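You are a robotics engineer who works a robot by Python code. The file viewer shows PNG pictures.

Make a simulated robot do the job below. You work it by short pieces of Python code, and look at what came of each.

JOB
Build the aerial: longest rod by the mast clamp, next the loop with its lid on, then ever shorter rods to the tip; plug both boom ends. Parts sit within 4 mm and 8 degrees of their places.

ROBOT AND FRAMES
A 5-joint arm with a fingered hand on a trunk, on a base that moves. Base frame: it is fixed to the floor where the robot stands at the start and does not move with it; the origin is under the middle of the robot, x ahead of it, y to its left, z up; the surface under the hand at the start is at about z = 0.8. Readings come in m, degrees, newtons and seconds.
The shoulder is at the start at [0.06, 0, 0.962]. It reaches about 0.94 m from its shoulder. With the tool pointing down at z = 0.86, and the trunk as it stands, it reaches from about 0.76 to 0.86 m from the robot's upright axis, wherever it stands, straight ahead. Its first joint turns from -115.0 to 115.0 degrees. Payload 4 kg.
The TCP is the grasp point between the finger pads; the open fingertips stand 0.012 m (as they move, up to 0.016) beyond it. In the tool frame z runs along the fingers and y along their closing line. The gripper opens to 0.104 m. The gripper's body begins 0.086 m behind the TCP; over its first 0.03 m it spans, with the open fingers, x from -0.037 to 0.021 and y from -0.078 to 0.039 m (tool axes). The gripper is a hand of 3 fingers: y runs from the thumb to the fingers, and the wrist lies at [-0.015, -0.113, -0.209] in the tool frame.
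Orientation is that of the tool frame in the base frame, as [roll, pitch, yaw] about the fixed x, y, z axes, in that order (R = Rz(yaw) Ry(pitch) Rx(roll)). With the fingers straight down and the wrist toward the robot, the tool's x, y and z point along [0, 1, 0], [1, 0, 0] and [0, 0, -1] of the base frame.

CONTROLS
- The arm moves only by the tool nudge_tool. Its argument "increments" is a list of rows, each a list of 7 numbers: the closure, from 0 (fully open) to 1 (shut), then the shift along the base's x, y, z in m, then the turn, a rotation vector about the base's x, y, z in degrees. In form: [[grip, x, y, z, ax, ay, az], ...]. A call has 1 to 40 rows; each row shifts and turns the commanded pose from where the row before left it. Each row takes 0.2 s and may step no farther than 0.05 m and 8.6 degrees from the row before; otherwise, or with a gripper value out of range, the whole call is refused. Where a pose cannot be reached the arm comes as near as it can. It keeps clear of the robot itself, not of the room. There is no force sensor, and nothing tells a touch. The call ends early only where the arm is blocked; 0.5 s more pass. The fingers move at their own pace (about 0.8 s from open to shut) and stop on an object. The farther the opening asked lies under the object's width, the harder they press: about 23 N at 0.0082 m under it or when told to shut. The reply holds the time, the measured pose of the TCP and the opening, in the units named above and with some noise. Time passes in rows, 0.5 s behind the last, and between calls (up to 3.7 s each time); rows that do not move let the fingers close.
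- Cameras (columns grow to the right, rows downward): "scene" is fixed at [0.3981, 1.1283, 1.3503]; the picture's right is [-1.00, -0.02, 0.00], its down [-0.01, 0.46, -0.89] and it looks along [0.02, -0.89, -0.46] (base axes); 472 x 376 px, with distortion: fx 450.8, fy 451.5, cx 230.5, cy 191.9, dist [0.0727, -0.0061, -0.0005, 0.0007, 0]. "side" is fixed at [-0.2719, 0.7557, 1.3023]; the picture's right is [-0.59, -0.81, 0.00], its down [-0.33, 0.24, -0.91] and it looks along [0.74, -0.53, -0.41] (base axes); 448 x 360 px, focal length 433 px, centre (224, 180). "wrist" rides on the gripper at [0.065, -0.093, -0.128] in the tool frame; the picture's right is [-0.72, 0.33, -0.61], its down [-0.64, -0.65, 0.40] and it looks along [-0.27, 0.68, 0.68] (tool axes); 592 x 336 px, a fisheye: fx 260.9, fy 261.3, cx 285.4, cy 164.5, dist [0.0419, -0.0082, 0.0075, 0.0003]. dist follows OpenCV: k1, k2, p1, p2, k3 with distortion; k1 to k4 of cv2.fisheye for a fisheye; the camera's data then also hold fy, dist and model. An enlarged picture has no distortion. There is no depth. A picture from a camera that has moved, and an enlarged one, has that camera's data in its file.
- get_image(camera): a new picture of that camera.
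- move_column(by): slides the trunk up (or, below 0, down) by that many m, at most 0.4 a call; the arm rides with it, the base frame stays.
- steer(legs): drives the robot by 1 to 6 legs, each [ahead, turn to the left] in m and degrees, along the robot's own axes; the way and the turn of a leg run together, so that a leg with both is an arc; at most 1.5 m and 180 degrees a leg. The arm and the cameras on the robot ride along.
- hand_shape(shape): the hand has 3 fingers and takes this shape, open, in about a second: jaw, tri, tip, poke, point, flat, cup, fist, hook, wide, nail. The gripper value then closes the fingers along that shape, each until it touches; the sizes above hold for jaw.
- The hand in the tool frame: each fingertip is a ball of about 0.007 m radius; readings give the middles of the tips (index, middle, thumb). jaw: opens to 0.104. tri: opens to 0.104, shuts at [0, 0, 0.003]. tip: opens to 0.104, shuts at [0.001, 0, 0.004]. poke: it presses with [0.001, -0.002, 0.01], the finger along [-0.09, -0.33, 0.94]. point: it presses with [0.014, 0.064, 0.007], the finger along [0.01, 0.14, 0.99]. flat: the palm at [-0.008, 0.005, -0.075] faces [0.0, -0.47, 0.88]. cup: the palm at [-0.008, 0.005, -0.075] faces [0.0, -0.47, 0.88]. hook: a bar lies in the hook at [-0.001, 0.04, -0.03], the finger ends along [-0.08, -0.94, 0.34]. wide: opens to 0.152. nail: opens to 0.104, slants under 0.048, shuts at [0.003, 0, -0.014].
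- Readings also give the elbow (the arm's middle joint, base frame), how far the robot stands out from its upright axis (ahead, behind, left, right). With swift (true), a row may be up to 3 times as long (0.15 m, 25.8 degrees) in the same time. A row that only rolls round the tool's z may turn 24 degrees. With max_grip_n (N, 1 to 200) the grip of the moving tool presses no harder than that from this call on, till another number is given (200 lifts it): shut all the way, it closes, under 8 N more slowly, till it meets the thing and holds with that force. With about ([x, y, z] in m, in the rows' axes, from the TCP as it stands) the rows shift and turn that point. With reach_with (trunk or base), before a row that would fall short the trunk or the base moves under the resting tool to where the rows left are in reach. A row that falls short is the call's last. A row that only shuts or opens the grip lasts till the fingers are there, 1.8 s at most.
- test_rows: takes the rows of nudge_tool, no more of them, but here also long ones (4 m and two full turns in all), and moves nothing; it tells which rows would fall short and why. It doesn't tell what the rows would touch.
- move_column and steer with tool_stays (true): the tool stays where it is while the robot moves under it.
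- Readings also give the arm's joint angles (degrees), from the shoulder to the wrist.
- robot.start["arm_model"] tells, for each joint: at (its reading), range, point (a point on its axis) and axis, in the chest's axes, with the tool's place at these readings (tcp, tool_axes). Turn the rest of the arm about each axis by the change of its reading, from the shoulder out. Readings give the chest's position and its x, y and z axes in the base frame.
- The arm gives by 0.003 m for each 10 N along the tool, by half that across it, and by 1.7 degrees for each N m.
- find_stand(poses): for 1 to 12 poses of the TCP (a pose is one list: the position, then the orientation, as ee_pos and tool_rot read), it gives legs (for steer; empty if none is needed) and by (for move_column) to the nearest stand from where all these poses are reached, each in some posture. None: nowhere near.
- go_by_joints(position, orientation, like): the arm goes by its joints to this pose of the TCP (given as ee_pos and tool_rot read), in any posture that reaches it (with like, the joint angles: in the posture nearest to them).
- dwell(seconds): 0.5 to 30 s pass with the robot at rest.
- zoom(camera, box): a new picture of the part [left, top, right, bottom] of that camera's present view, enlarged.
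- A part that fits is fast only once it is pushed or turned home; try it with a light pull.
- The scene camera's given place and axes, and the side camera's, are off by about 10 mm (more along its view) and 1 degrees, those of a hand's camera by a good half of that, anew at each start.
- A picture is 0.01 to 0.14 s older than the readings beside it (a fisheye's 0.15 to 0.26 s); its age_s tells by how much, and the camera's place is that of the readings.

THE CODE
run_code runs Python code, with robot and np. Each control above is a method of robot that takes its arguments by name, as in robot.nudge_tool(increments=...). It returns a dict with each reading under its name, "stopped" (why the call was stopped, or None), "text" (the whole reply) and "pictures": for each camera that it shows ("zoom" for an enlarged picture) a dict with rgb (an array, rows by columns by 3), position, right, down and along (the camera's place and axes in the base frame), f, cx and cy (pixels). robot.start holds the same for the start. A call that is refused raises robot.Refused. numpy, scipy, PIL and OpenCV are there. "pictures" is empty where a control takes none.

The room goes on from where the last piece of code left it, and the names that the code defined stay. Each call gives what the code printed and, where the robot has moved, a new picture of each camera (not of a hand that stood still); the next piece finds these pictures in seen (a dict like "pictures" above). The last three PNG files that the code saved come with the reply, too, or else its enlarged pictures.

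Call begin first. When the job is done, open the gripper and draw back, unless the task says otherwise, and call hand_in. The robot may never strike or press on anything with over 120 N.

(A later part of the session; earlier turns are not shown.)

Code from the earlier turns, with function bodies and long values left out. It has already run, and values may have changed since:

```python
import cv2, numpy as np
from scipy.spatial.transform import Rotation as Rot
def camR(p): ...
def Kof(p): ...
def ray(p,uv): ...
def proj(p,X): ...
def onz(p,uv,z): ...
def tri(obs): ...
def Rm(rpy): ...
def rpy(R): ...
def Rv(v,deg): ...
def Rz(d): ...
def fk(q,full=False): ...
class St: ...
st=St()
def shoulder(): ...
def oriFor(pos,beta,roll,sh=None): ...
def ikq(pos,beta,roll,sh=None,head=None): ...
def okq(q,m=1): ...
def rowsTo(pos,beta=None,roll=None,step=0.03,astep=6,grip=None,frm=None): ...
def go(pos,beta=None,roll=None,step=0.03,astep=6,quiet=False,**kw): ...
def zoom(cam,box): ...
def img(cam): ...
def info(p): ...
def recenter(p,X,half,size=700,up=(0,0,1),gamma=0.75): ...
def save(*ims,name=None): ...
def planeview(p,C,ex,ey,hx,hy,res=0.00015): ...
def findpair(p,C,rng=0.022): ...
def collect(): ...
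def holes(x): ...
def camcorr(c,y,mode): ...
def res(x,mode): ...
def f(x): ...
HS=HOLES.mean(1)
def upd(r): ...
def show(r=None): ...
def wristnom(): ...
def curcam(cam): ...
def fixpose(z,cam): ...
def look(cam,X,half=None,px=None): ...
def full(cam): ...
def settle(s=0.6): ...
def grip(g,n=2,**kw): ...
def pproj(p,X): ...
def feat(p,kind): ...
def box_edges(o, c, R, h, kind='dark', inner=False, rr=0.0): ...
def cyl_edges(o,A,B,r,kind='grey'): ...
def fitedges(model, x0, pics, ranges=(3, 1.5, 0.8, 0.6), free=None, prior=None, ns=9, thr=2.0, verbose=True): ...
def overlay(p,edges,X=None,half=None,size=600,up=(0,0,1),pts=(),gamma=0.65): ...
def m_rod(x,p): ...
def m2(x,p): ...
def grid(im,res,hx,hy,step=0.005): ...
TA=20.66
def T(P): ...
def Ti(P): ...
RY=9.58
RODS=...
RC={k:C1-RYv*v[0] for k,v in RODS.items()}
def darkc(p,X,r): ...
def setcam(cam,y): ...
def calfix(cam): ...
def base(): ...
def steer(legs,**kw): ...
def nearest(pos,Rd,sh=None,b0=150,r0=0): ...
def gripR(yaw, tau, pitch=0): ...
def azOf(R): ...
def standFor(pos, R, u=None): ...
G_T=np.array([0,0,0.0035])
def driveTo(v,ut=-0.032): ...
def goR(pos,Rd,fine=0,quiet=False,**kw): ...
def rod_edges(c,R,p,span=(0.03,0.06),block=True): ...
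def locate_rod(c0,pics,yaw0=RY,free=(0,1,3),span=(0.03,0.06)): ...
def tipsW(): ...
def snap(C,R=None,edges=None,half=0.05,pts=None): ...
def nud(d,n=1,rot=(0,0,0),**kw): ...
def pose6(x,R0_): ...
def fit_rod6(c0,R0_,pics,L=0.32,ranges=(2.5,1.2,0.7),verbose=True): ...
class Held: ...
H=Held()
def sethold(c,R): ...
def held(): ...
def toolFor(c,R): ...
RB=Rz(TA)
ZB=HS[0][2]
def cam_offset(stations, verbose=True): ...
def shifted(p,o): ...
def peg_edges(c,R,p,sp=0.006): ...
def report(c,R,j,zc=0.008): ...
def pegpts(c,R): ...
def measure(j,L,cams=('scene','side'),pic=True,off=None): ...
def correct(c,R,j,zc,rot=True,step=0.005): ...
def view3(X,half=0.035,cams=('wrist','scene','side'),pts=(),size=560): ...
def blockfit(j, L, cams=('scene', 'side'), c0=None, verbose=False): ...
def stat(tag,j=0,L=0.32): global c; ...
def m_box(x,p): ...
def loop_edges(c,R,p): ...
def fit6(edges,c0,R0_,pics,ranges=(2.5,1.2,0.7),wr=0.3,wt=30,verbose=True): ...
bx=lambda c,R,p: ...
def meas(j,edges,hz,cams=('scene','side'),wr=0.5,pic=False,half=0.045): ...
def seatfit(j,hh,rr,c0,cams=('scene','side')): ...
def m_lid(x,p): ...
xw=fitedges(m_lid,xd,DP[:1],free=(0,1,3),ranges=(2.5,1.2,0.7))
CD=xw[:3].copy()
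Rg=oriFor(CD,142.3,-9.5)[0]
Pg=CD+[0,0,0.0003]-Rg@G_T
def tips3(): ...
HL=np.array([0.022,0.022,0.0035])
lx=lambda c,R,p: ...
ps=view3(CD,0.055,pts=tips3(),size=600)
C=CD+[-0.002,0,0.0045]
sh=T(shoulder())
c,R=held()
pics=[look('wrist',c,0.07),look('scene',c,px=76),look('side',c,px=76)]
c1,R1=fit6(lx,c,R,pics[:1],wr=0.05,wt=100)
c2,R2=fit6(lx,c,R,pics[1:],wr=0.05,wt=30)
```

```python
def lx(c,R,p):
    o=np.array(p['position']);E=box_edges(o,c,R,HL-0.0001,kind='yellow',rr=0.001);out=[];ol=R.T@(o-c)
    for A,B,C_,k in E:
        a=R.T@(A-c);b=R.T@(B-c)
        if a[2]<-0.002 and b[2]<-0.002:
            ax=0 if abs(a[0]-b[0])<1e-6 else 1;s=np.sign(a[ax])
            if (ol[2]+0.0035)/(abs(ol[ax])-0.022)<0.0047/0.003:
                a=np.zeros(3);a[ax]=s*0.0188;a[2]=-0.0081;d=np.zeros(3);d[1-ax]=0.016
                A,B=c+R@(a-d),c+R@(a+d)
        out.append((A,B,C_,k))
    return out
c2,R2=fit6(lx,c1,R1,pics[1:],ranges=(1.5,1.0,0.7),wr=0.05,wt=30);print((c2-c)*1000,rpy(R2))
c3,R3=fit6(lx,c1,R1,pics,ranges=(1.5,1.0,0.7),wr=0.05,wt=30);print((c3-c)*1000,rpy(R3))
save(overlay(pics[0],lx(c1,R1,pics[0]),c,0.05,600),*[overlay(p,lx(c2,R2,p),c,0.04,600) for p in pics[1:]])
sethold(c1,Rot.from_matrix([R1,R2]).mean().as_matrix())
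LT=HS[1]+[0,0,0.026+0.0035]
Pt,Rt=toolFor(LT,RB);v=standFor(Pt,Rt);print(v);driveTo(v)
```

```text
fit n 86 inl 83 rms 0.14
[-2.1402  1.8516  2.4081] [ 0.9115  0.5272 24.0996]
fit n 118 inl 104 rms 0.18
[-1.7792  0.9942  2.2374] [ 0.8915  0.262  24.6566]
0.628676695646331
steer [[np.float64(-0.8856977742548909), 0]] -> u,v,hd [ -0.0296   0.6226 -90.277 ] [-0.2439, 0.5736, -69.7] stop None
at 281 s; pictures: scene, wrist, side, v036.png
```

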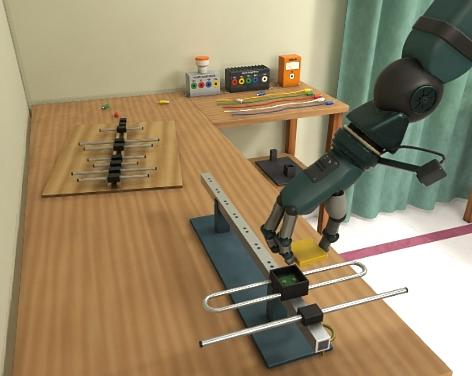

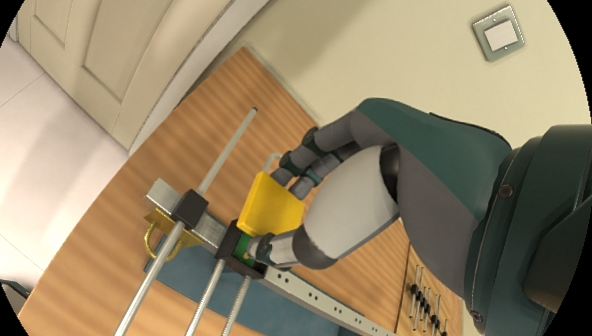

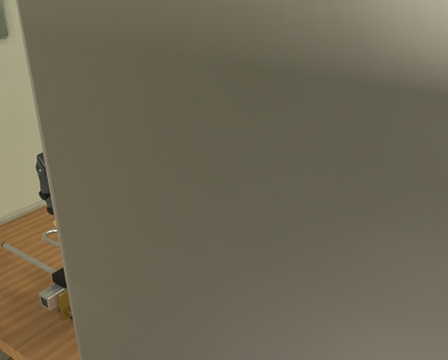

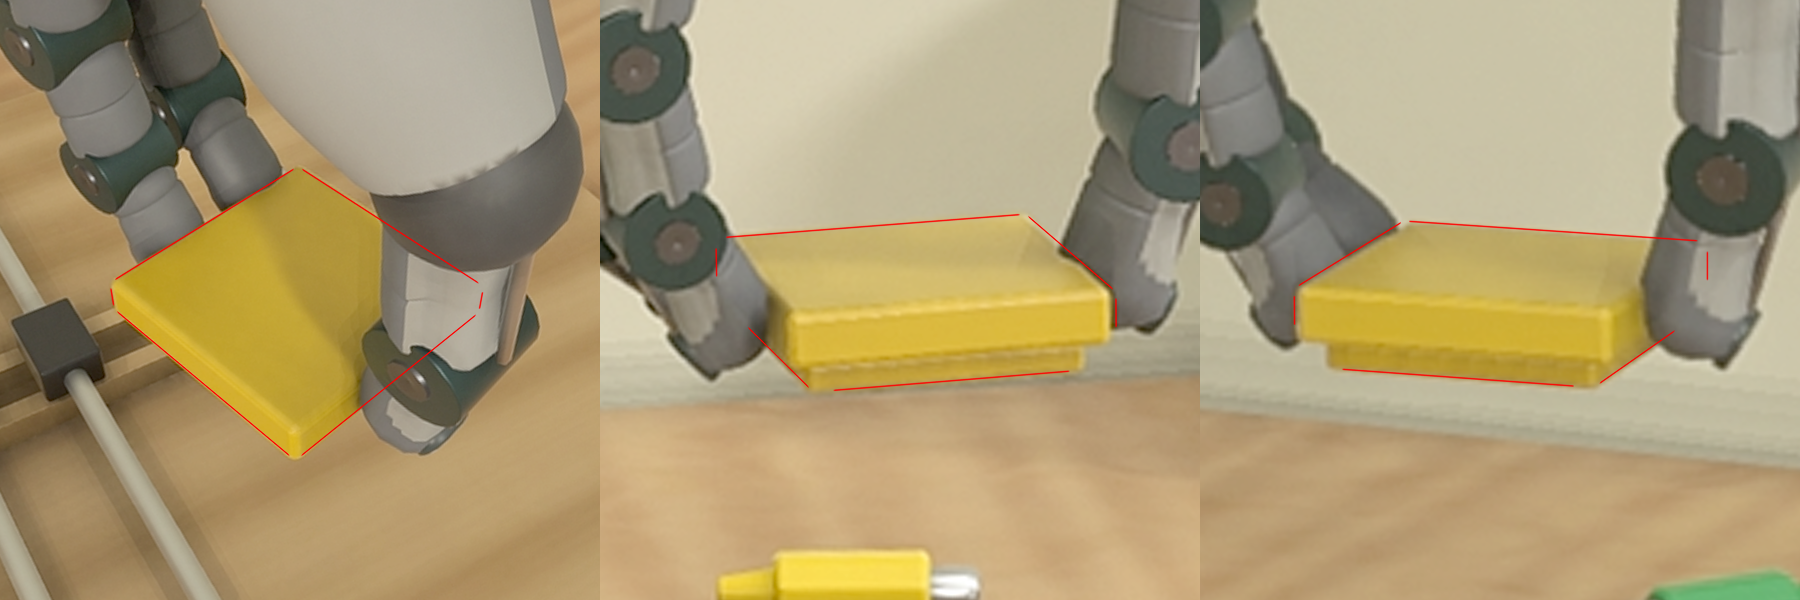

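```python
H.c=pics[0]['tR'].T@(c3-pics[0]['tp']);H.R=pics[0]['tR'].T@Rot.from_matrix([R1,R2,R3]).mean().as_matrix()
Pt,Rt=toolFor(LT+[0,0,0.017],RB)
goR(Pt+[0,0,0.025],Rt,step=0.015);goR(Pt,Rt,step=0.01);settle(0.8)
def measlid(pic=True):
    o,got=cam_offset([2,3,4]);c,R=held();c=c+o
    pics=[shifted(look('wrist',c-[0,0,0.01],0.07),o),look('scene',c-[0,0,0.01],px=76)]
    c2,R2=fit6(lx,c,R,pics,wr=0.3,ranges=(2,1.2,0.7))
    print('vs held',(T(c2-c)*1000).round(1),'| lid-target',(T(c2-LT)*1000).round(2),'rot uvz',np.degrees(T(Rot.from_matrix(R2@RB.T).as_rotvec())).round(2))
    if pic: save(*[overlay(p,lx(c2,R2,p)+bx(HS[1]+[0,0,0.013],RB,p),c2-[0,0,0.01],0.05,750) for p in pics])
    return c2,R2
c,R=measlid()
```

```text
at [0.329  0.5818 0.9677] err mm [-0.1  0.5 -0.1] ee-fk [-0.7  0.9 -0.1] rot err [ 0.26 -0.13  0.46] q [-75.5  35.9 113.3  -7.5 -10.5] gap 0.036 
at [0.3283 0.5809 0.9435] err mm [-0.9 -0.3  0.8] ee-fk [0.8 0.1 1.7] rot err [ 0.37 -0.03  0.21] q [-75.4  39.2 112.9 -10.3 -10.3] gap 0.036 
holes seen [3, 4] cam offset mm (table frame) [-1.33 -0.26 -0.02]
fit n 70 inl 61 rms 0.16
vs held [ 0.8 -1.1 -0.9] | lid-target [-0.93 -1.52 17.25] rot uvz [-1.76  1.7  -0.36]
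at 284 s; pictures: scene, wrist, side, v037.png
```

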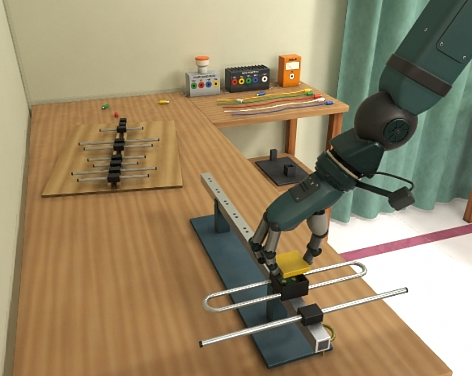

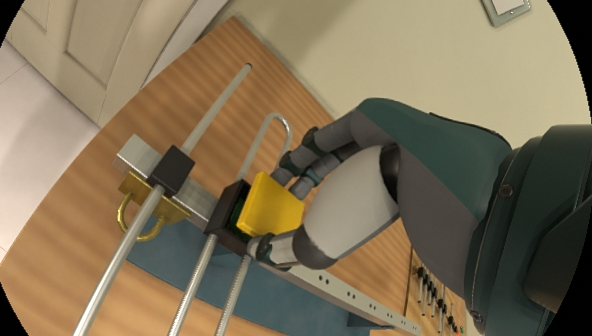

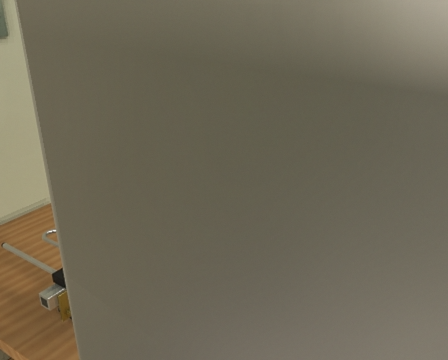

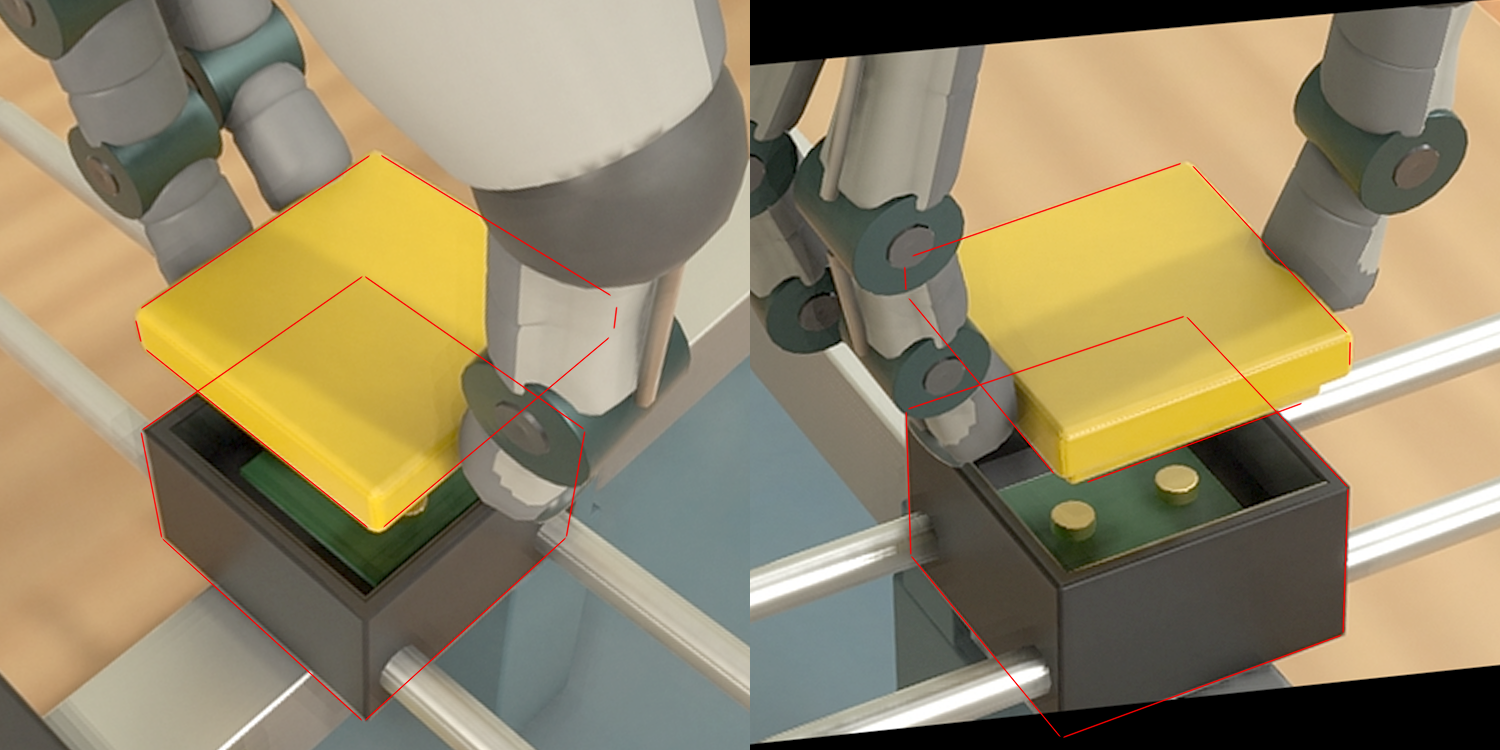

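```python
d=LT+[0,0,0.007]-(c+R@[0,0,-0.006]+[0,0,0.006]);nud(d,4);settle(0.8)
c,R=measlid()
```

```text
holes seen [3, 4] cam offset mm (table frame) [-0.65 -0.66  0.63]
fit n 71 inl 59 rms 0.16
vs held [ 0.4 -1.7 -1.6] | lid-target [-0.22 -0.5   5.96] rot uvz [0.74 0.01 1.91]
at 286 s; pictures: scene, wrist, side, v038.png
```

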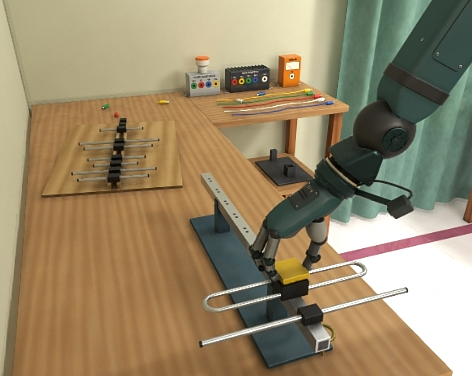

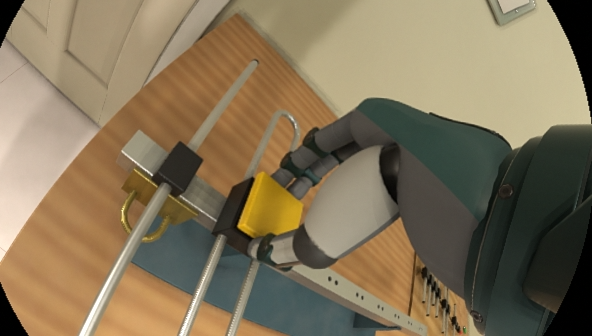

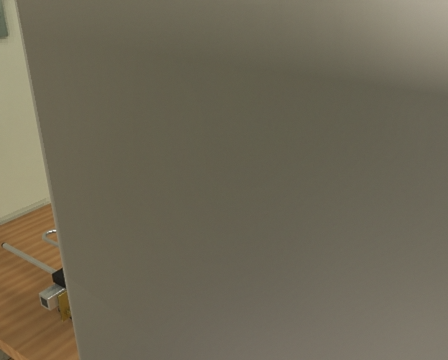

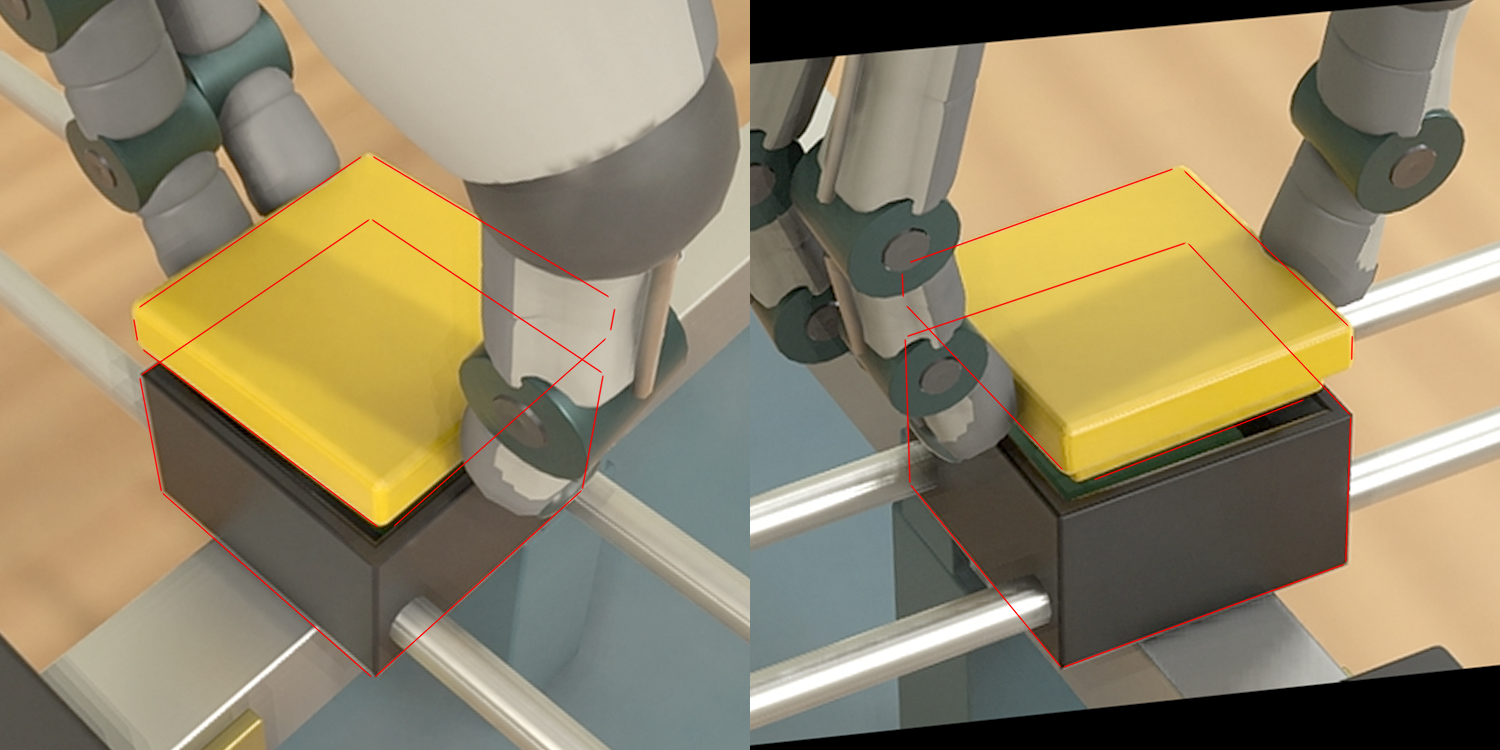

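```python
nud(Ti([0.0002,0.0003,-0.004]),4);settle(0.5);show()
nud([0,0,-0.0025],3);settle(0.6);show()
c,R=measlid()
```

```text
t 287.2 fk [0.3294 0.5831 0.9291] ee [0.3298, 0.5842, 0.9298] rot [179.2, 6.2, 103.9] gap 0.0365 q [-75.6  41.4 112.1 -11.6 -10. ] b 141.9 chest [-0.2475  0.5722  1.2082] hd -69.61 stop None
t 288.8 fk [0.3304 0.5833 0.9277] ee [0.3304, 0.5846, 0.9285] rot [179.2, 6.2, 103.9] gap 0.0368 q [-75.6  41.7 111.9 -11.8 -10. ] b 141.8 chest [-0.2475  0.5722  1.2082] hd -69.61 stop None
holes seen [3, 4] cam offset mm (table frame) [-1.15 -0.15  0.01]
fit n 73 inl 71 rms 0.16
vs held [-0.3 -1.6 -0. ] | lid-target [ 0.4  -0.31  1.95] rot uvz [ 3.9  -0.59  0.35]
at 289 s; pictures: scene, wrist, side, v039.png
```

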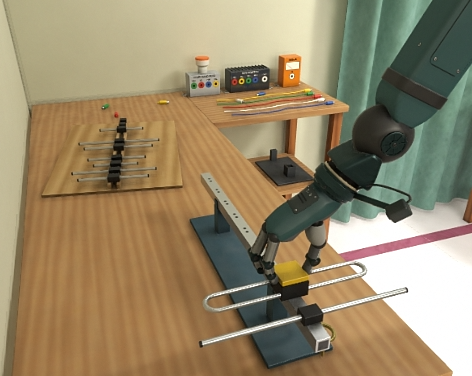

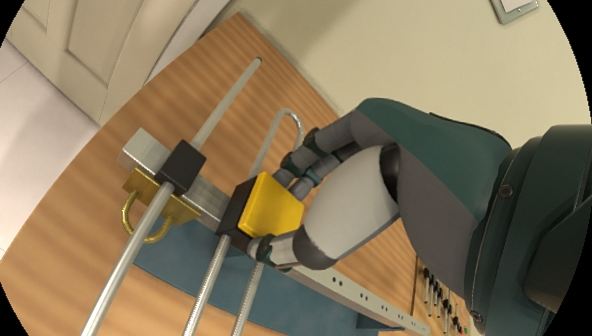

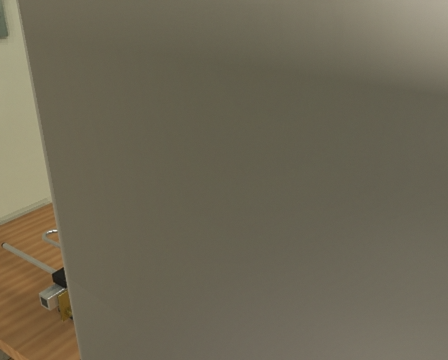

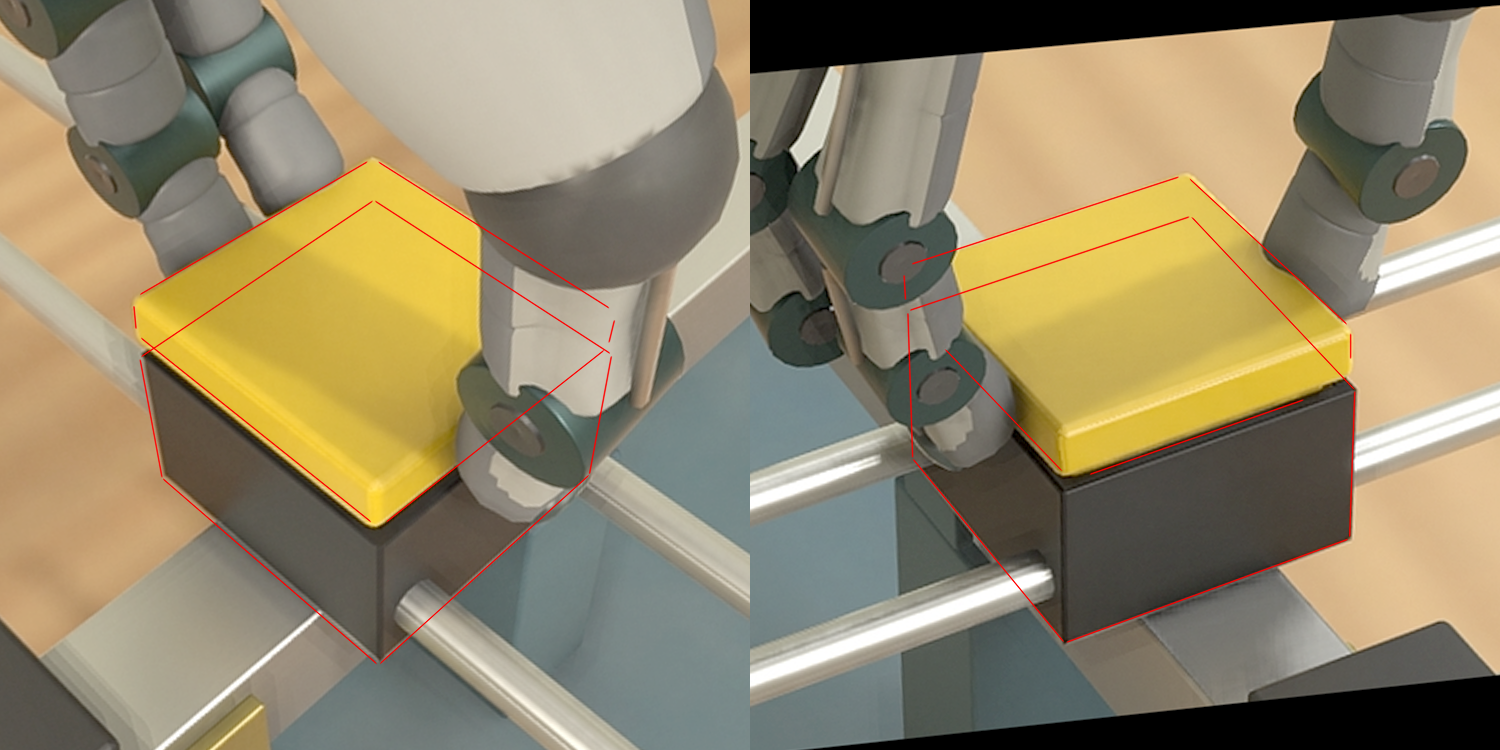

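```python
nud([0,0,-0.0015],2);settle(0.5);show()
grip(0.42,2);nud([0,0,0.05],5);settle(0.6)
def lidstate(pic=True,cams=('scene',)):
    o,got=cam_offset([2,3,4],False)
    pics=[shifted(look('wrist',LT,0.07),o)]+[look(cam,LT,px=76) for cam in cams]
    top=lambda c,R,p:[e for e in box_edges(np.array(p['position']),c,R,HL-0.0001,kind='yellow',rr=0.001)]
    c2,R2=fit6(top,LT+[0,0,0.001],RB,pics,wr=0.1,ranges=(2,1.2,0.7))
    print('lid-target',(T(c2-LT)*1000).round(2),'rot uvz',np.degrees(T(Rot.from_matrix(R2@RB.T).as_rotvec())).round(2))
    if pic: save(*[overlay(p,[],LT-[0,0,0.005],0.045,700) for p in pics])
    return o
o=lidstate()
```

```text
t 290.1 fk [0.3299 0.5832 0.926 ] ee [0.3302, 0.5833, 0.9265] rot [179.3, 6.1, 103.9] gap 0.0376 q [-75.6  41.9 112.  -12.2 -10.1] b 141.7 chest [-0.2475  0.5722  1.2082] hd -69.60 stop None
grip 0.42 gap 0.0602 tips [[0.0089, 0.0378, 0.004], [-0.0089, 0.0373, 0.0044], [0.0009, -0.0393, 0.0026]]
fit n 89 inl 77 rms 0.13
lid-target [ 0.14  0.03 -0.24] rot uvz [-1.79  0.52 -0.58]
at 293 s; pictures: scene, wrist, side, v040.png
```

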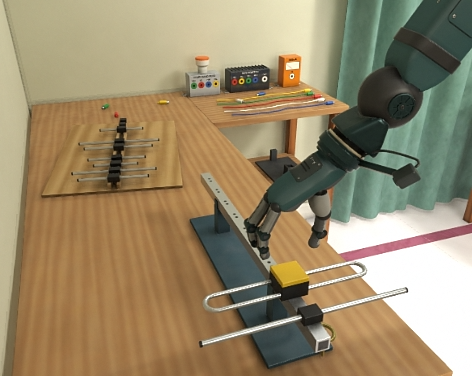

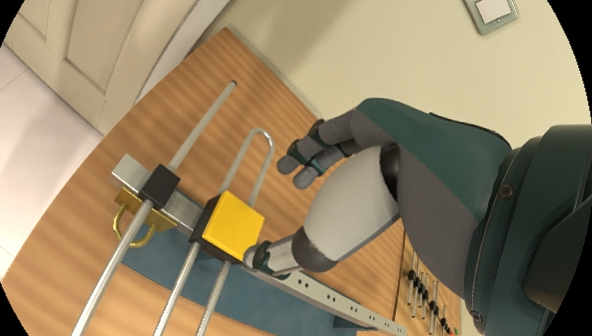

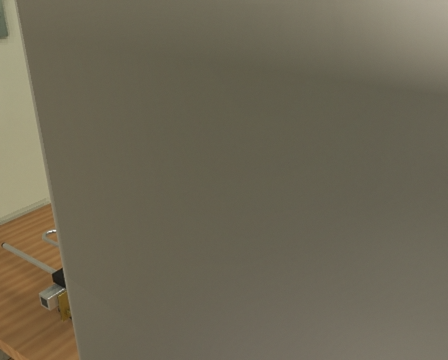

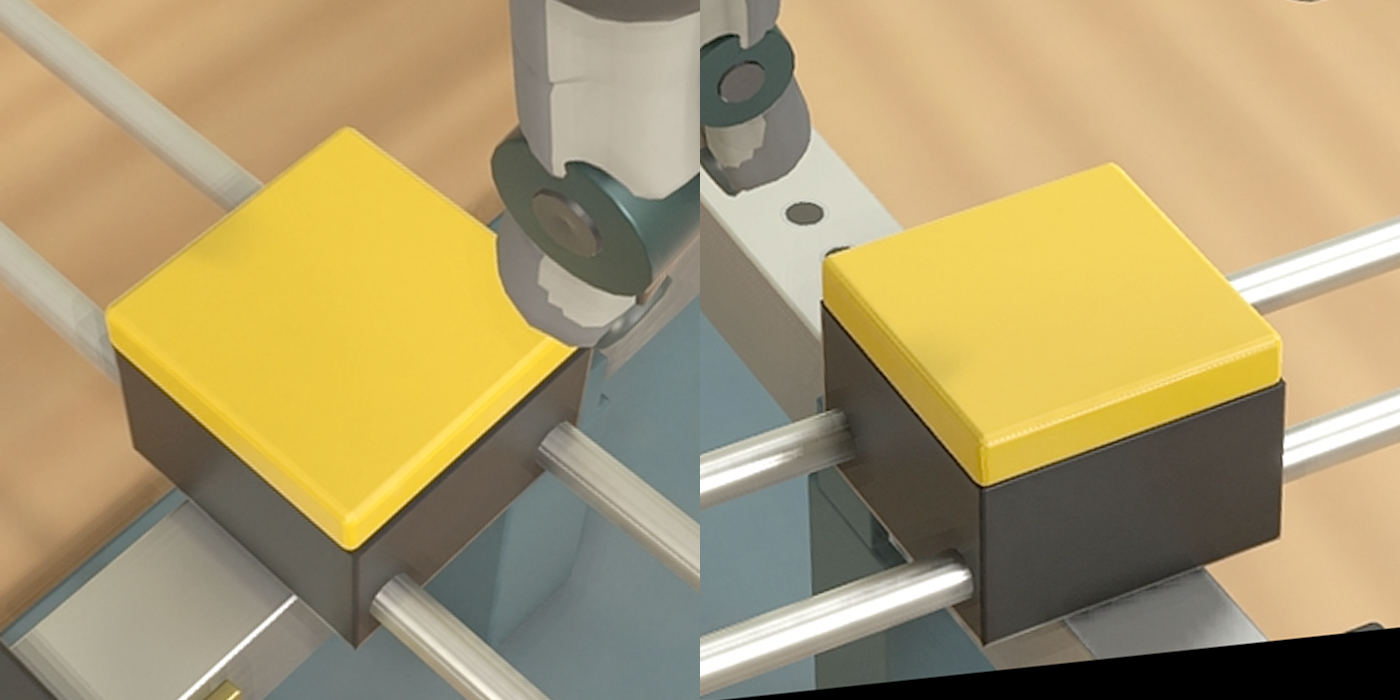

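```python
Rp=st.R.copy()
grip(0.93,2,max_grip_n=25)
top=LT+[0,0,0.0035]-o
goR(top+[0,0,0.016],Rp,step=0.01);settle(0.5)
for i in range(5):
    nud([0,0,-0.002],2);print(i,'z fk %.4f ee %.4f'%(st.pos[2],st.ee[2]),st.r['stopped'])
settle(0.5);ps=[look('scene',LT,px=76)]
nud([0,0,0.025],5);grip(0.42,2)
Pg=LT-o+[0,0,0.0025]-Rp@G_T
goR(Pg,Rp,step=0.008);grip(1.0,1,max_grip_n=5);settle(0.8);grip(1.0,1,max_grip_n=8);show()
nud([0,0,0.003],3);settle(0.6);show();ps.append(look('scene',LT,px=76));ps.append(look('wrist',LT,0.06))
save(*[overlay(p,[],LT-[0,0,0.005],0.045,600) for p in ps])
```

```text
grip 0.93 gap 0.0063 tips [[0.009, 0.0096, 0.004], [-0.009, 0.0097, 0.0042], [-0.0002, -0.0117, 0.002]]
at [0.3258 0.5817 0.9406] err mm [ 0.2  0.2 -0.1] ee-fk [-0.6  0.4  0.5] rot err [-0.   0.  -0.1] q [-75.5  39.4 113.3 -10.9 -10.1] gap 0.0063 
0 z fk 0.9389 ee 0.9402 None
1 z fk 0.9383 ee 0.9398 None
2 z fk 0.9382 ee 0.9393 None
3 z fk 0.9386 ee 0.9389 None
4 z fk 0.9391 ee 0.9388 None
grip 0.42 gap 0.0593 tips [[0.0091, 0.0372, 0.004], [-0.0088, 0.0368, 0.0043], [0.0004, -0.0387, 0.0027]]
at [0.3256 0.5813 0.9276] err mm [ 0.1 -0.6  0.4] ee-fk [-0.2 -0.2 -1.6] rot err [-0.06 -0.01 -0.12] q [-75.4  41.4 112.8 -12.4 -10.2] gap 0.0593 
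grip 1.0 gap 0.0411 tips [[0.0088, 0.0259, 0.0049], [-0.009, 0.0282, 0.0039], [-0.0006, -0.0283, 0.0028]]
grip 1.0 gap 0.0388 tips [[0.0092, 0.0255, 0.004], [-0.0081, 0.0277, 0.004], [0.0003, -0.0288, 0.0027]]
t 307.4 fk [0.3255 0.5822 0.9275] ee [0.3249, 0.5829, 0.9261] rot [179.4, 6.3, 103.9] gap 0.0388 q [-75.5  41.4 112.8 -12.4 -10.2] b 141.8 chest [-0.2481  0.5727  1.2088] hd -69.61 stop None
t 308.7 fk [0.3258 0.5823 0.9283] ee [0.3262, 0.582, 0.9284] rot [179.5, 6.3, 103.9] gap 0.0382 q [-75.5  41.3 112.7 -12.1 -10.2] b 141.9 chest [-0.248   0.5727  1.2088] hd -69.61 stop None
at 309 s; pictures: scene, wrist, side, v041.png
```

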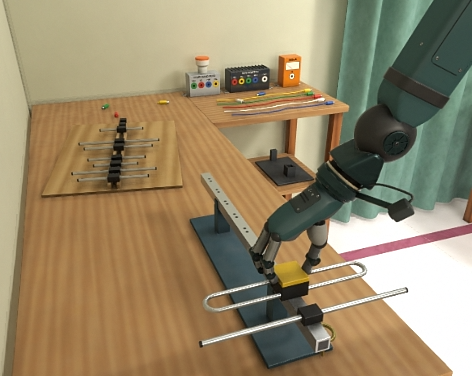

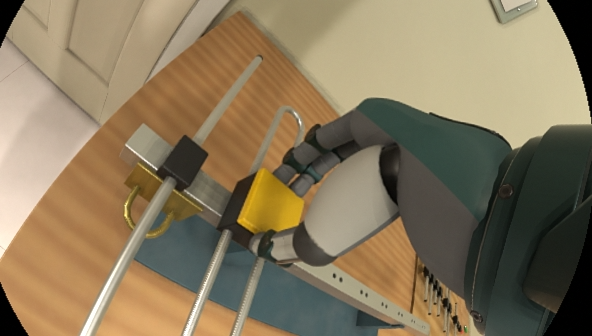

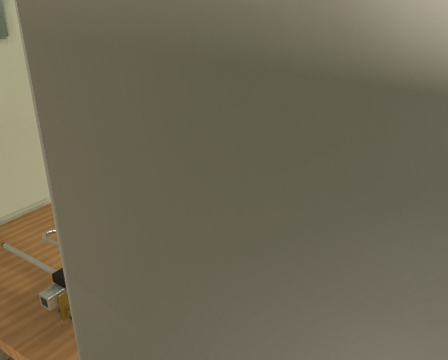

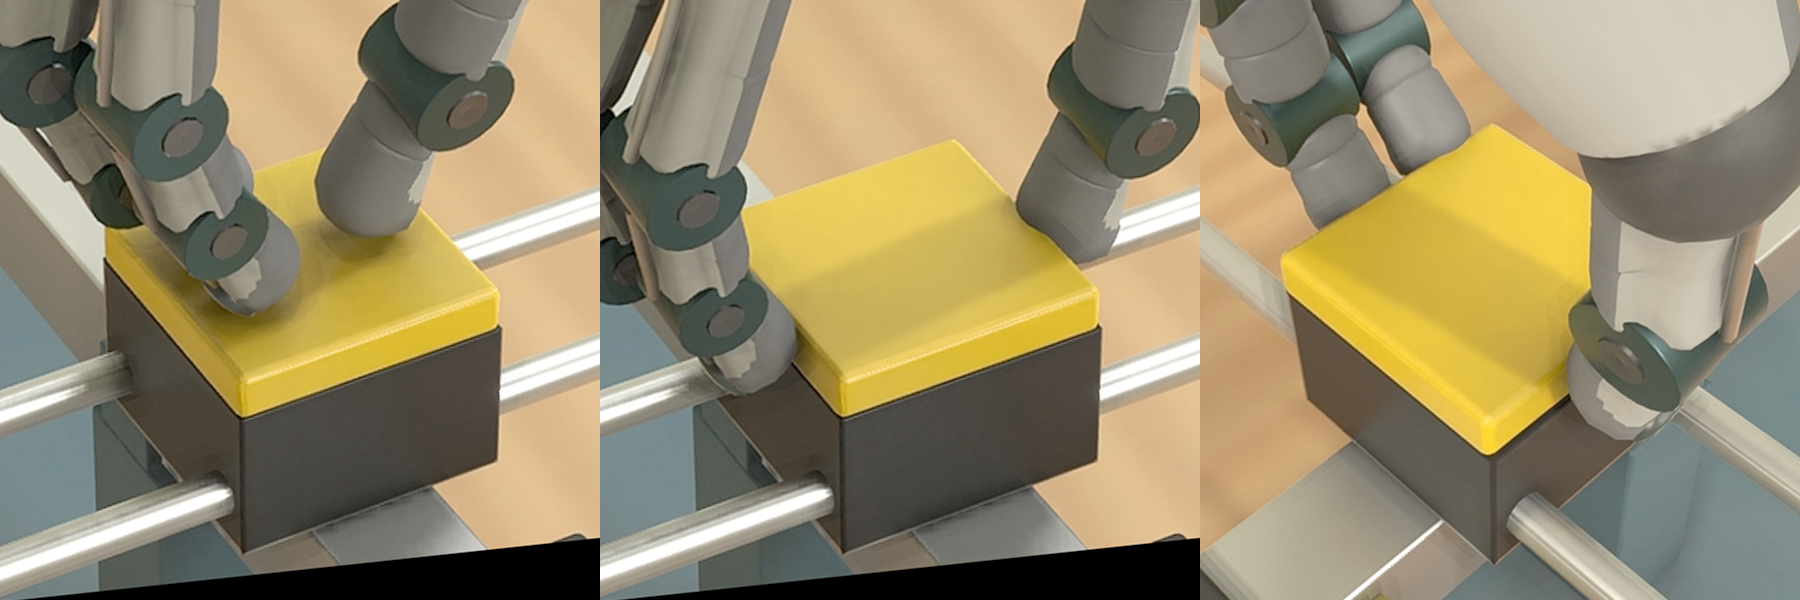

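```python
HR=np.array([0.0148,0.0108,0.0078])
rx=lambda c,R,p:box_edges(np.array(p['position']),c,R,HR,rr=0.001)
def pick_rod(k,tau=24,phi=26):
    Rg=gripR(RY+phi,tau);v=standFor(RC[k],Rg);assert v>-0.275,v
    if st.pos[2]<0.975: go([st.pos[0],st.pos[1],0.985],quiet=True)
    driveTo(v)
    if st.r['shape']!='tip': upd(robot.hand_shape(shape='tip'));st.grip=0
    grip(0.47,1)
    goR(RC[k]+[-0.04,0,0.14],Rg,quiet=True);goR(RC[k]+[0,0,0.04],Rg,quiet=True);settle(0.6)
    z=look('wrist',RC[k],0.06);x=locate_rod(RC[k],[z],span=(0.028,min(0.06,RODS[k][1]/2-0.008)))
    assert np.linalg.norm(x[:3]-RC[k])<0.004
    Pg=x[:3]+[0,0,0.002]-Rg@G_T
    goR(Pg+[0,0,0.015],Rg,step=0.012,quiet=True);goR(Pg,Rg,step=0.005)
    settle(0.5)
    z=look('wrist',RC[k],0.06);x=locate_rod(x[:3],[z],span=(0.028,min(0.06,RODS[k][1]/2-0.008)))
    e=x[:3]+[0,0,0.002]-(st.pos+st.R@G_T);print('grasp centre error mm',(e*1000).round(1))
    if np.linalg.norm(e)>0.0015:
        nud(e,2);settle(0.5);z=look('wrist',RC[k],0.06);x=locate_rod(x[:3],[z],span=(0.028,min(0.06,RODS[k][1]/2-0.008)))
    sethold(x[:3],Rz(x[3]))
    grip(1.0,1,max_grip_n=6);settle(1.0);grip(1.0,2,max_grip_n=12)
    nud([0,0,0.005],2);settle(0.8)
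    c,R=held();z=look('wrist',c,0.06)
    c2,R2=fit6(lambda c,R,p:rod_edges(c,R,p,(0.028,min(0.07,RODS[k][1]/2-0.008))),c,R,[z],wr=0.3,wt=300);print('in hand shift',((c2-c)@R*1000).round(1),rpy(R2),'gap',st.r['finger_gap'])
    ok=0.025<st.r['finger_gap']<0.034 and np.linalg.norm(c2-c)<0.003
    im=overlay(z,rod_edges(c2,R2,z),c2,0.04,560)
    if not ok: save(im);raise Exception('grasp doubtful')
    sethold(c2,R2)
    nud([0,0,0.03],5);go(st.pos+[0,0,0.11],step=0.02,quiet=True)
    sh=T(shoulder());Pt,Rt=toolFor(HS[4],RB)
    go(Ti([0.509,sh[1]+0.54*np.tan(np.radians(azOf(Rt)-TA)),0.98]),step=0.02,astep=3,quiet=True)
    return im
def hover_rod(j,cams=('scene','side')):
    Pt,Rt=toolFor(HS[j]+[0,0,0.028],RB);driveTo(standFor(Pt,Rt))
    goR(Pt+[0,0,0.025],Rt,step=0.015,quiet=True);goR(Pt,Rt,step=0.01);settle(0.8)
    return meas(j,rx,0.008,cams=cams,pic=True,half=0.035)
nud([0,0,-0.003],2);grip(0.42,2);nud([0,0,0.06],6)
im=pick_rod(7);save(im)
c,R,pg=hover_rod(2)
```

```text
grip 0.42 gap 0.0623 tips [[0.0091, 0.037, 0.0039], [-0.009, 0.0371, 0.0044], [0.0002, -0.0391, 0.0031]]
steer [[np.float64(0.8236280923279473), 0]] -> u,v,hd [ -0.0341  -0.1975 -90.2589] [0.038, -0.1951, -69.6] stop None
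grip 0.47 gap 0.0544 tips [[-0.0001, 0.0343, 0.004], [-0.0079, -0.0039, -0.0475], [-0.0002, -0.0348, 0.0033]]
fit n 83 inl 82 rms 0.15
rod at [ 0.7649 -0.1739  0.8265  9.6283] shift mm [0.27 0.17 0.  ]
at [ 0.7645 -0.1728  0.8321] err mm [ 0.4 -0.1  0.4] ee-fk [ 0.1 -1.4  0.9] rot err [ 0.05  0.08 -0.08] q [-76.8  70.1  72.5  -5.7 -36.4] gap 0.0545 
fit n 74 inl 73 rms 0.17
rod at [ 0.763  -0.1737  0.8265  9.7522] shift mm [-1.94  0.26  0.  ]
grasp centre error mm [-1.9  0.4 -0. ]
fit n 74 inl 73 rms 0.18
rod at [ 0.763  -0.1737  0.8265  9.8261] shift mm [ 0.05 -0.04  0.  ]
grip 1.0 gap 0.0319 tips [[0.0, 0.0207, 0.0045], [-0.0089, -0.0051, -0.0511], [0.0008, -0.0241, 0.0031]]
grip 1.0 gap 0.0288 tips [[0.0005, 0.02, 0.0044], [-0.0088, -0.0032, -0.0576], [0.0001, -0.0234, 0.0035]]
fit n 60 inl 59 rms 0.13
in hand shift [0.1 0.1 0.1] [-1.0542  0.9072  7.905 ] gap 0.0281
steer [[np.float64(-0.6266136294317689), 0]] -> u,v,hd [ -0.0293   0.431  -90.5452] [-0.1781, 0.3906, -69.7] stop None
at [0.3464 0.5211 0.9231] err mm [-0.2 -0.7 -0.9] ee-fk [ 1.8 -0.  -0.5] rot err [-0.19  0.05 -0.08] q [-90.8  40.9 120.  -24.8 -35. ] gap 0.0265 
fit n 114 inl 107 rms 0.12
  off [-0.6 -1.1 -0.5] vs held [ 0.4 -0.4 -0.5] | pegs uv, z [-0.51 -2.06 10.17] rot uvz [-0.03 -0.46  1.92]
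at 344 s; pictures: scene, wrist, side, v042.png, v043.png
```

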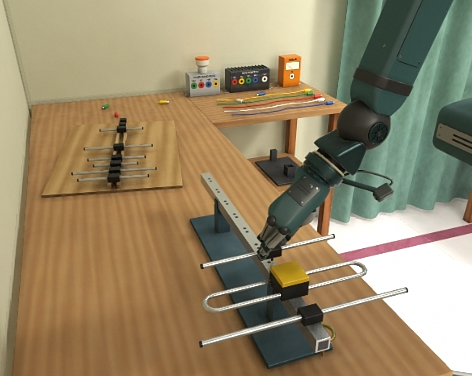

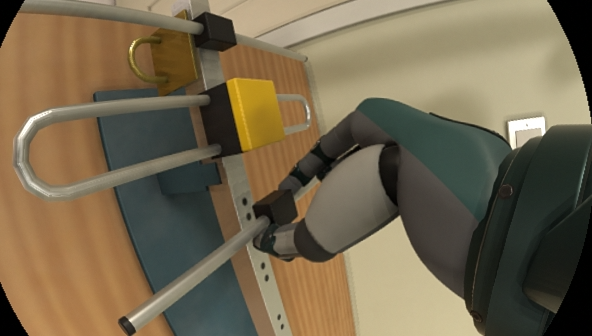

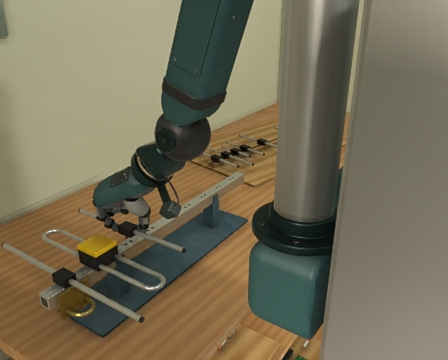

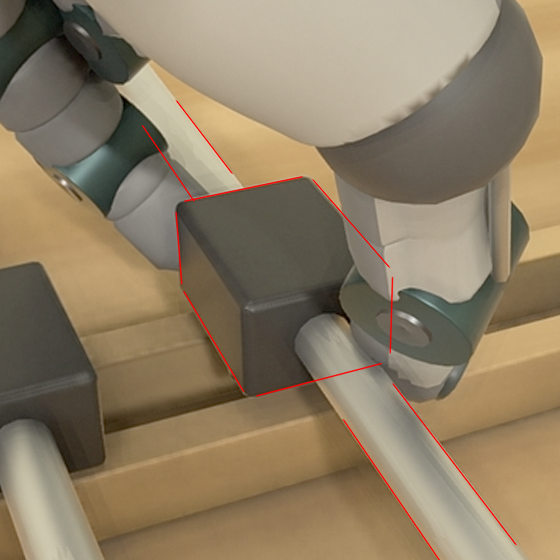

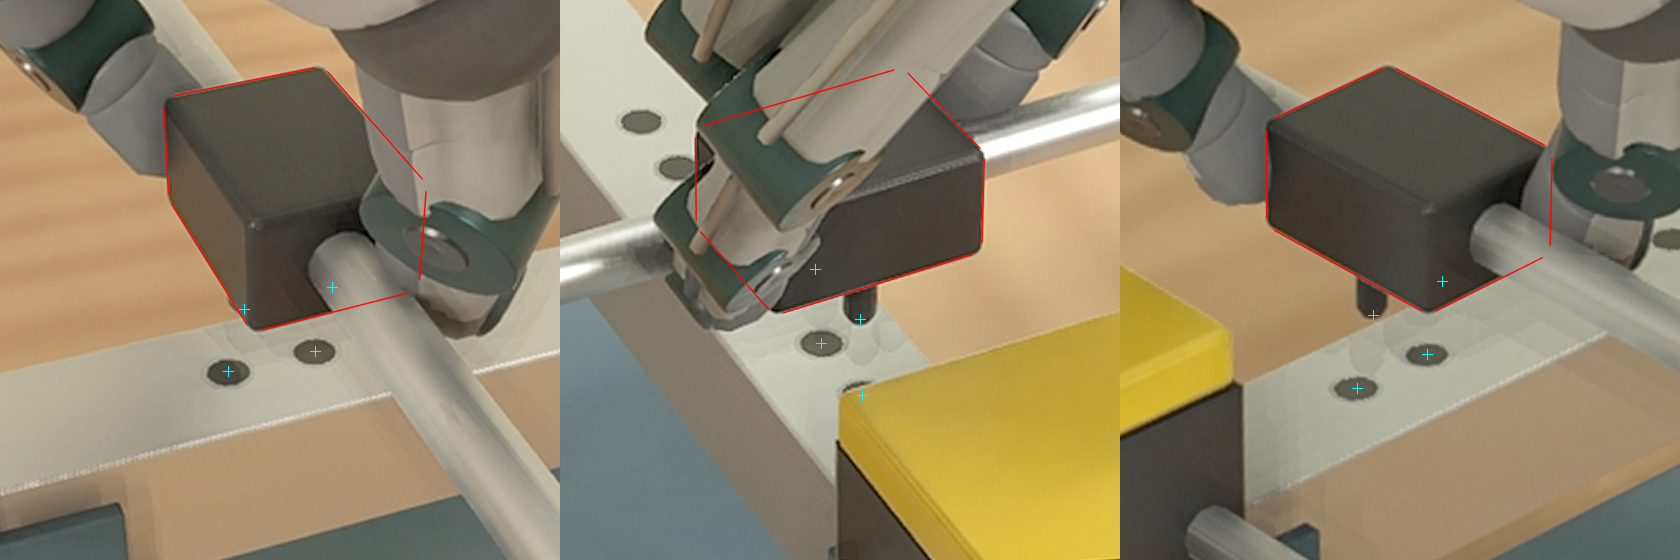

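```python
def insert_rod(j,pg,cams=('scene','side')):
    nud(HS[j]+[0,0,0.004]-pg,3);settle(0.7)
    c,R,pg=meas(j,rx,0.008,cams=cams)
    d=HS[j]-pg
    if np.hypot(d[0],d[1])>0.0009:
        nud([d[0],d[1],0],2);settle(0.7);c,R,pg=meas(j,rx,0.008,cams=cams);d=HS[j]-pg
        assert np.hypot(d[0],d[1])<0.0015
    nud([d[0]*0.8,d[1]*0.8,d[2]+0.0015],2);nud([0,0,-0.005],4);settle(0.5)
    c,pics=seatfit(j,HR,0.001,HS[j]+[0,0,0.0125],cams)
    if c[2]-ZB>0.0142: save(*[overlay(p,rx(c,RB,p),c,0.035,560) for p in pics]);raise Exception('did not enter')
    nud([0,0,ZB+0.008-c[2]],4);nud([0,0,-0.004],4);settle(0.5);c,pics=seatfit(j,HR,0.001,HS[j]+[0,0,0.0085],cams)
    nud([0,0,0.0075],4);settle(0.5);c,pics=seatfit(j,HR,0.001,HS[j]+[0,0,0.0095],cams)
    if c[2]-ZB>0.0089: save(*[overlay(p,rx(c,RB,p),c,0.035,560) for p in pics]);raise Exception('came up')
    nud([0,0,-0.0038],3);grip(0.5,2);nud([0,0,0.07],7);settle(0.5)
    c,pics=seatfit(j,HR,0.001,HS[j]+[0,0,0.008],cams)
    save(*[overlay(p,[],c,0.035,500) for p in pics])
insert_rod(2,pg)
```

```text
fit n 114 inl 110 rms 0.13
  off [-0.9 -0.3 -0.7] vs held [ 0.2  0.  -0.9] | pegs uv, z [-0.29  0.49  4.25] rot uvz [ 1.1  -0.81  0.61]
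  z fk 0.9107 ee 0.9102 part uvz [-0.06  0.21 13.17] gap 0.0269 
  z fk 0.9039 ee 0.9036 part uvz [0.01 0.24 8.  ] gap 0.0282 
  z fk 0.9068 ee 0.9060 part uvz [-0.02  0.34  8.07] gap 0.0276 
grip 0.5 gap 0.0534 tips [[-0.0006, 0.0329, 0.0041], [-0.009, -0.0048, -0.048], [0.0001, -0.035, 0.0028]]
  z fk 0.9752 ee 0.9744 part uvz [-0.06  0.24  8.07] gap 0.0534
at 357 s; pictures: scene, wrist, side, v044.png
```

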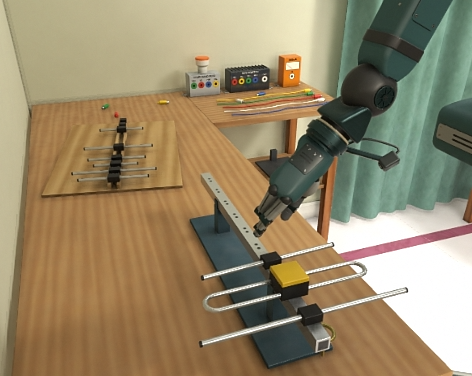

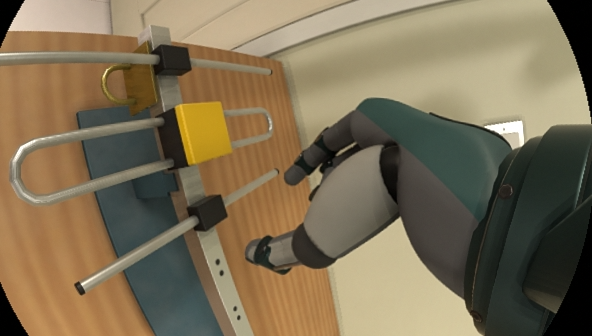

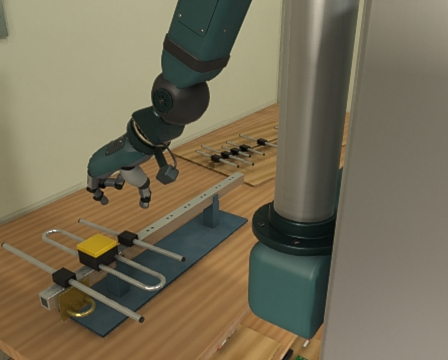

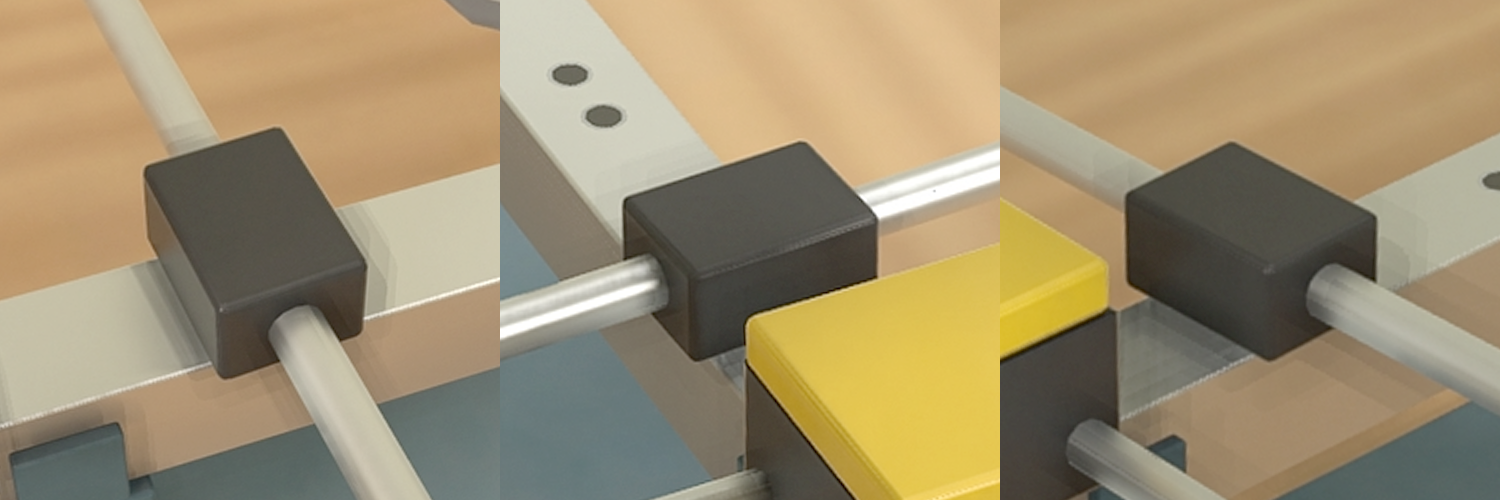

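```python
_pick=pick_rod
def pick_rod(k,tau=24,phi=26):
    global fit6
    f0=fit6
    fit6=lambda *a,**kw:f0(*a,**{**kw,'wr':1.5})
    try: return _pick(k,tau,phi)
    finally: fit6=f0
im=pick_rod(2);save(im)
c,R,pg=hover_rod(3)
```

```text
steer [[np.float64(0.41522111388232286), 0]] -> u,v,hd [ -0.0321   0.017  -90.3494] [-0.0395, 0.0032, -70.0] stop None
grip 0.47 gap 0.0546 tips [[-0.0002, 0.0333, 0.0045], [-0.009, -0.0048, -0.048], [-0.0004, -0.0349, 0.0026]]
fit n 70 inl 68 rms 0.16
rod at [0.7313 0.0332 0.8265 9.8037] shift mm [1.65 0.24 0.  ]
at [0.7309 0.0348 0.8315] err mm [ 0.4  0.4 -0.2] ee-fk [-0.4  0.2 -0.2] rot err [-0.08 -0.04  0.17] q [-77.   76.7  58.    2.1 -36.6] gap 0.0548 
fit n 72 inl 52 rms 0.15
rod at [0.734  0.0322 0.8265 9.6717] shift mm [ 2.69 -1.03  0.  ]
grasp centre error mm [ 1.9 -1.5  0. ]
fit n 71 inl 57 rms 0.17
rod at [0.7325 0.0324 0.8265 9.9038] shift mm [-1.52  0.16  0.  ]
grip 1.0 gap 0.0324 tips [[0.0001, 0.024, 0.0042], [-0.009, -0.0048, -0.048], [-0.0002, -0.0248, 0.0036]]
grip 1.0 gap 0.0297 tips [[0.0003, 0.0217, 0.0041], [-0.0088, -0.0023, -0.0594], [0.0005, -0.024, 0.0033]]
fit n 30 inl 27 rms 0.18
in hand shift [-0.4 -0.   2.3] [ 0.0163 -0.0373  9.7569] gap 0.0291
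steer [[np.float64(-0.38667986061335535), 0]] -> u,v,hd [ -0.0304   0.3998 -90.3259] [-0.1735, 0.3628, -69.8] stop None
at [0.3675 0.4687 0.9204] err mm [ 0.2 -0.3 -1. ] ee-fk [0.4 0.2 1.1] rot err [ 0.16 -0.19  0.24] q [-88.   41.3 119.1 -23.8 -36.6] gap 0.0 
fit n 37 inl 33 rms 0.16
  off [-0.9 -0.7  0.1] vs held [-0.4  3.1  0.4] | pegs uv, z [-1.36  2.28 12.36] rot uvz [0.63 1.33 0.3 ]
at 384 s; pictures: scene, wrist, side, v045.png, v046.png
```

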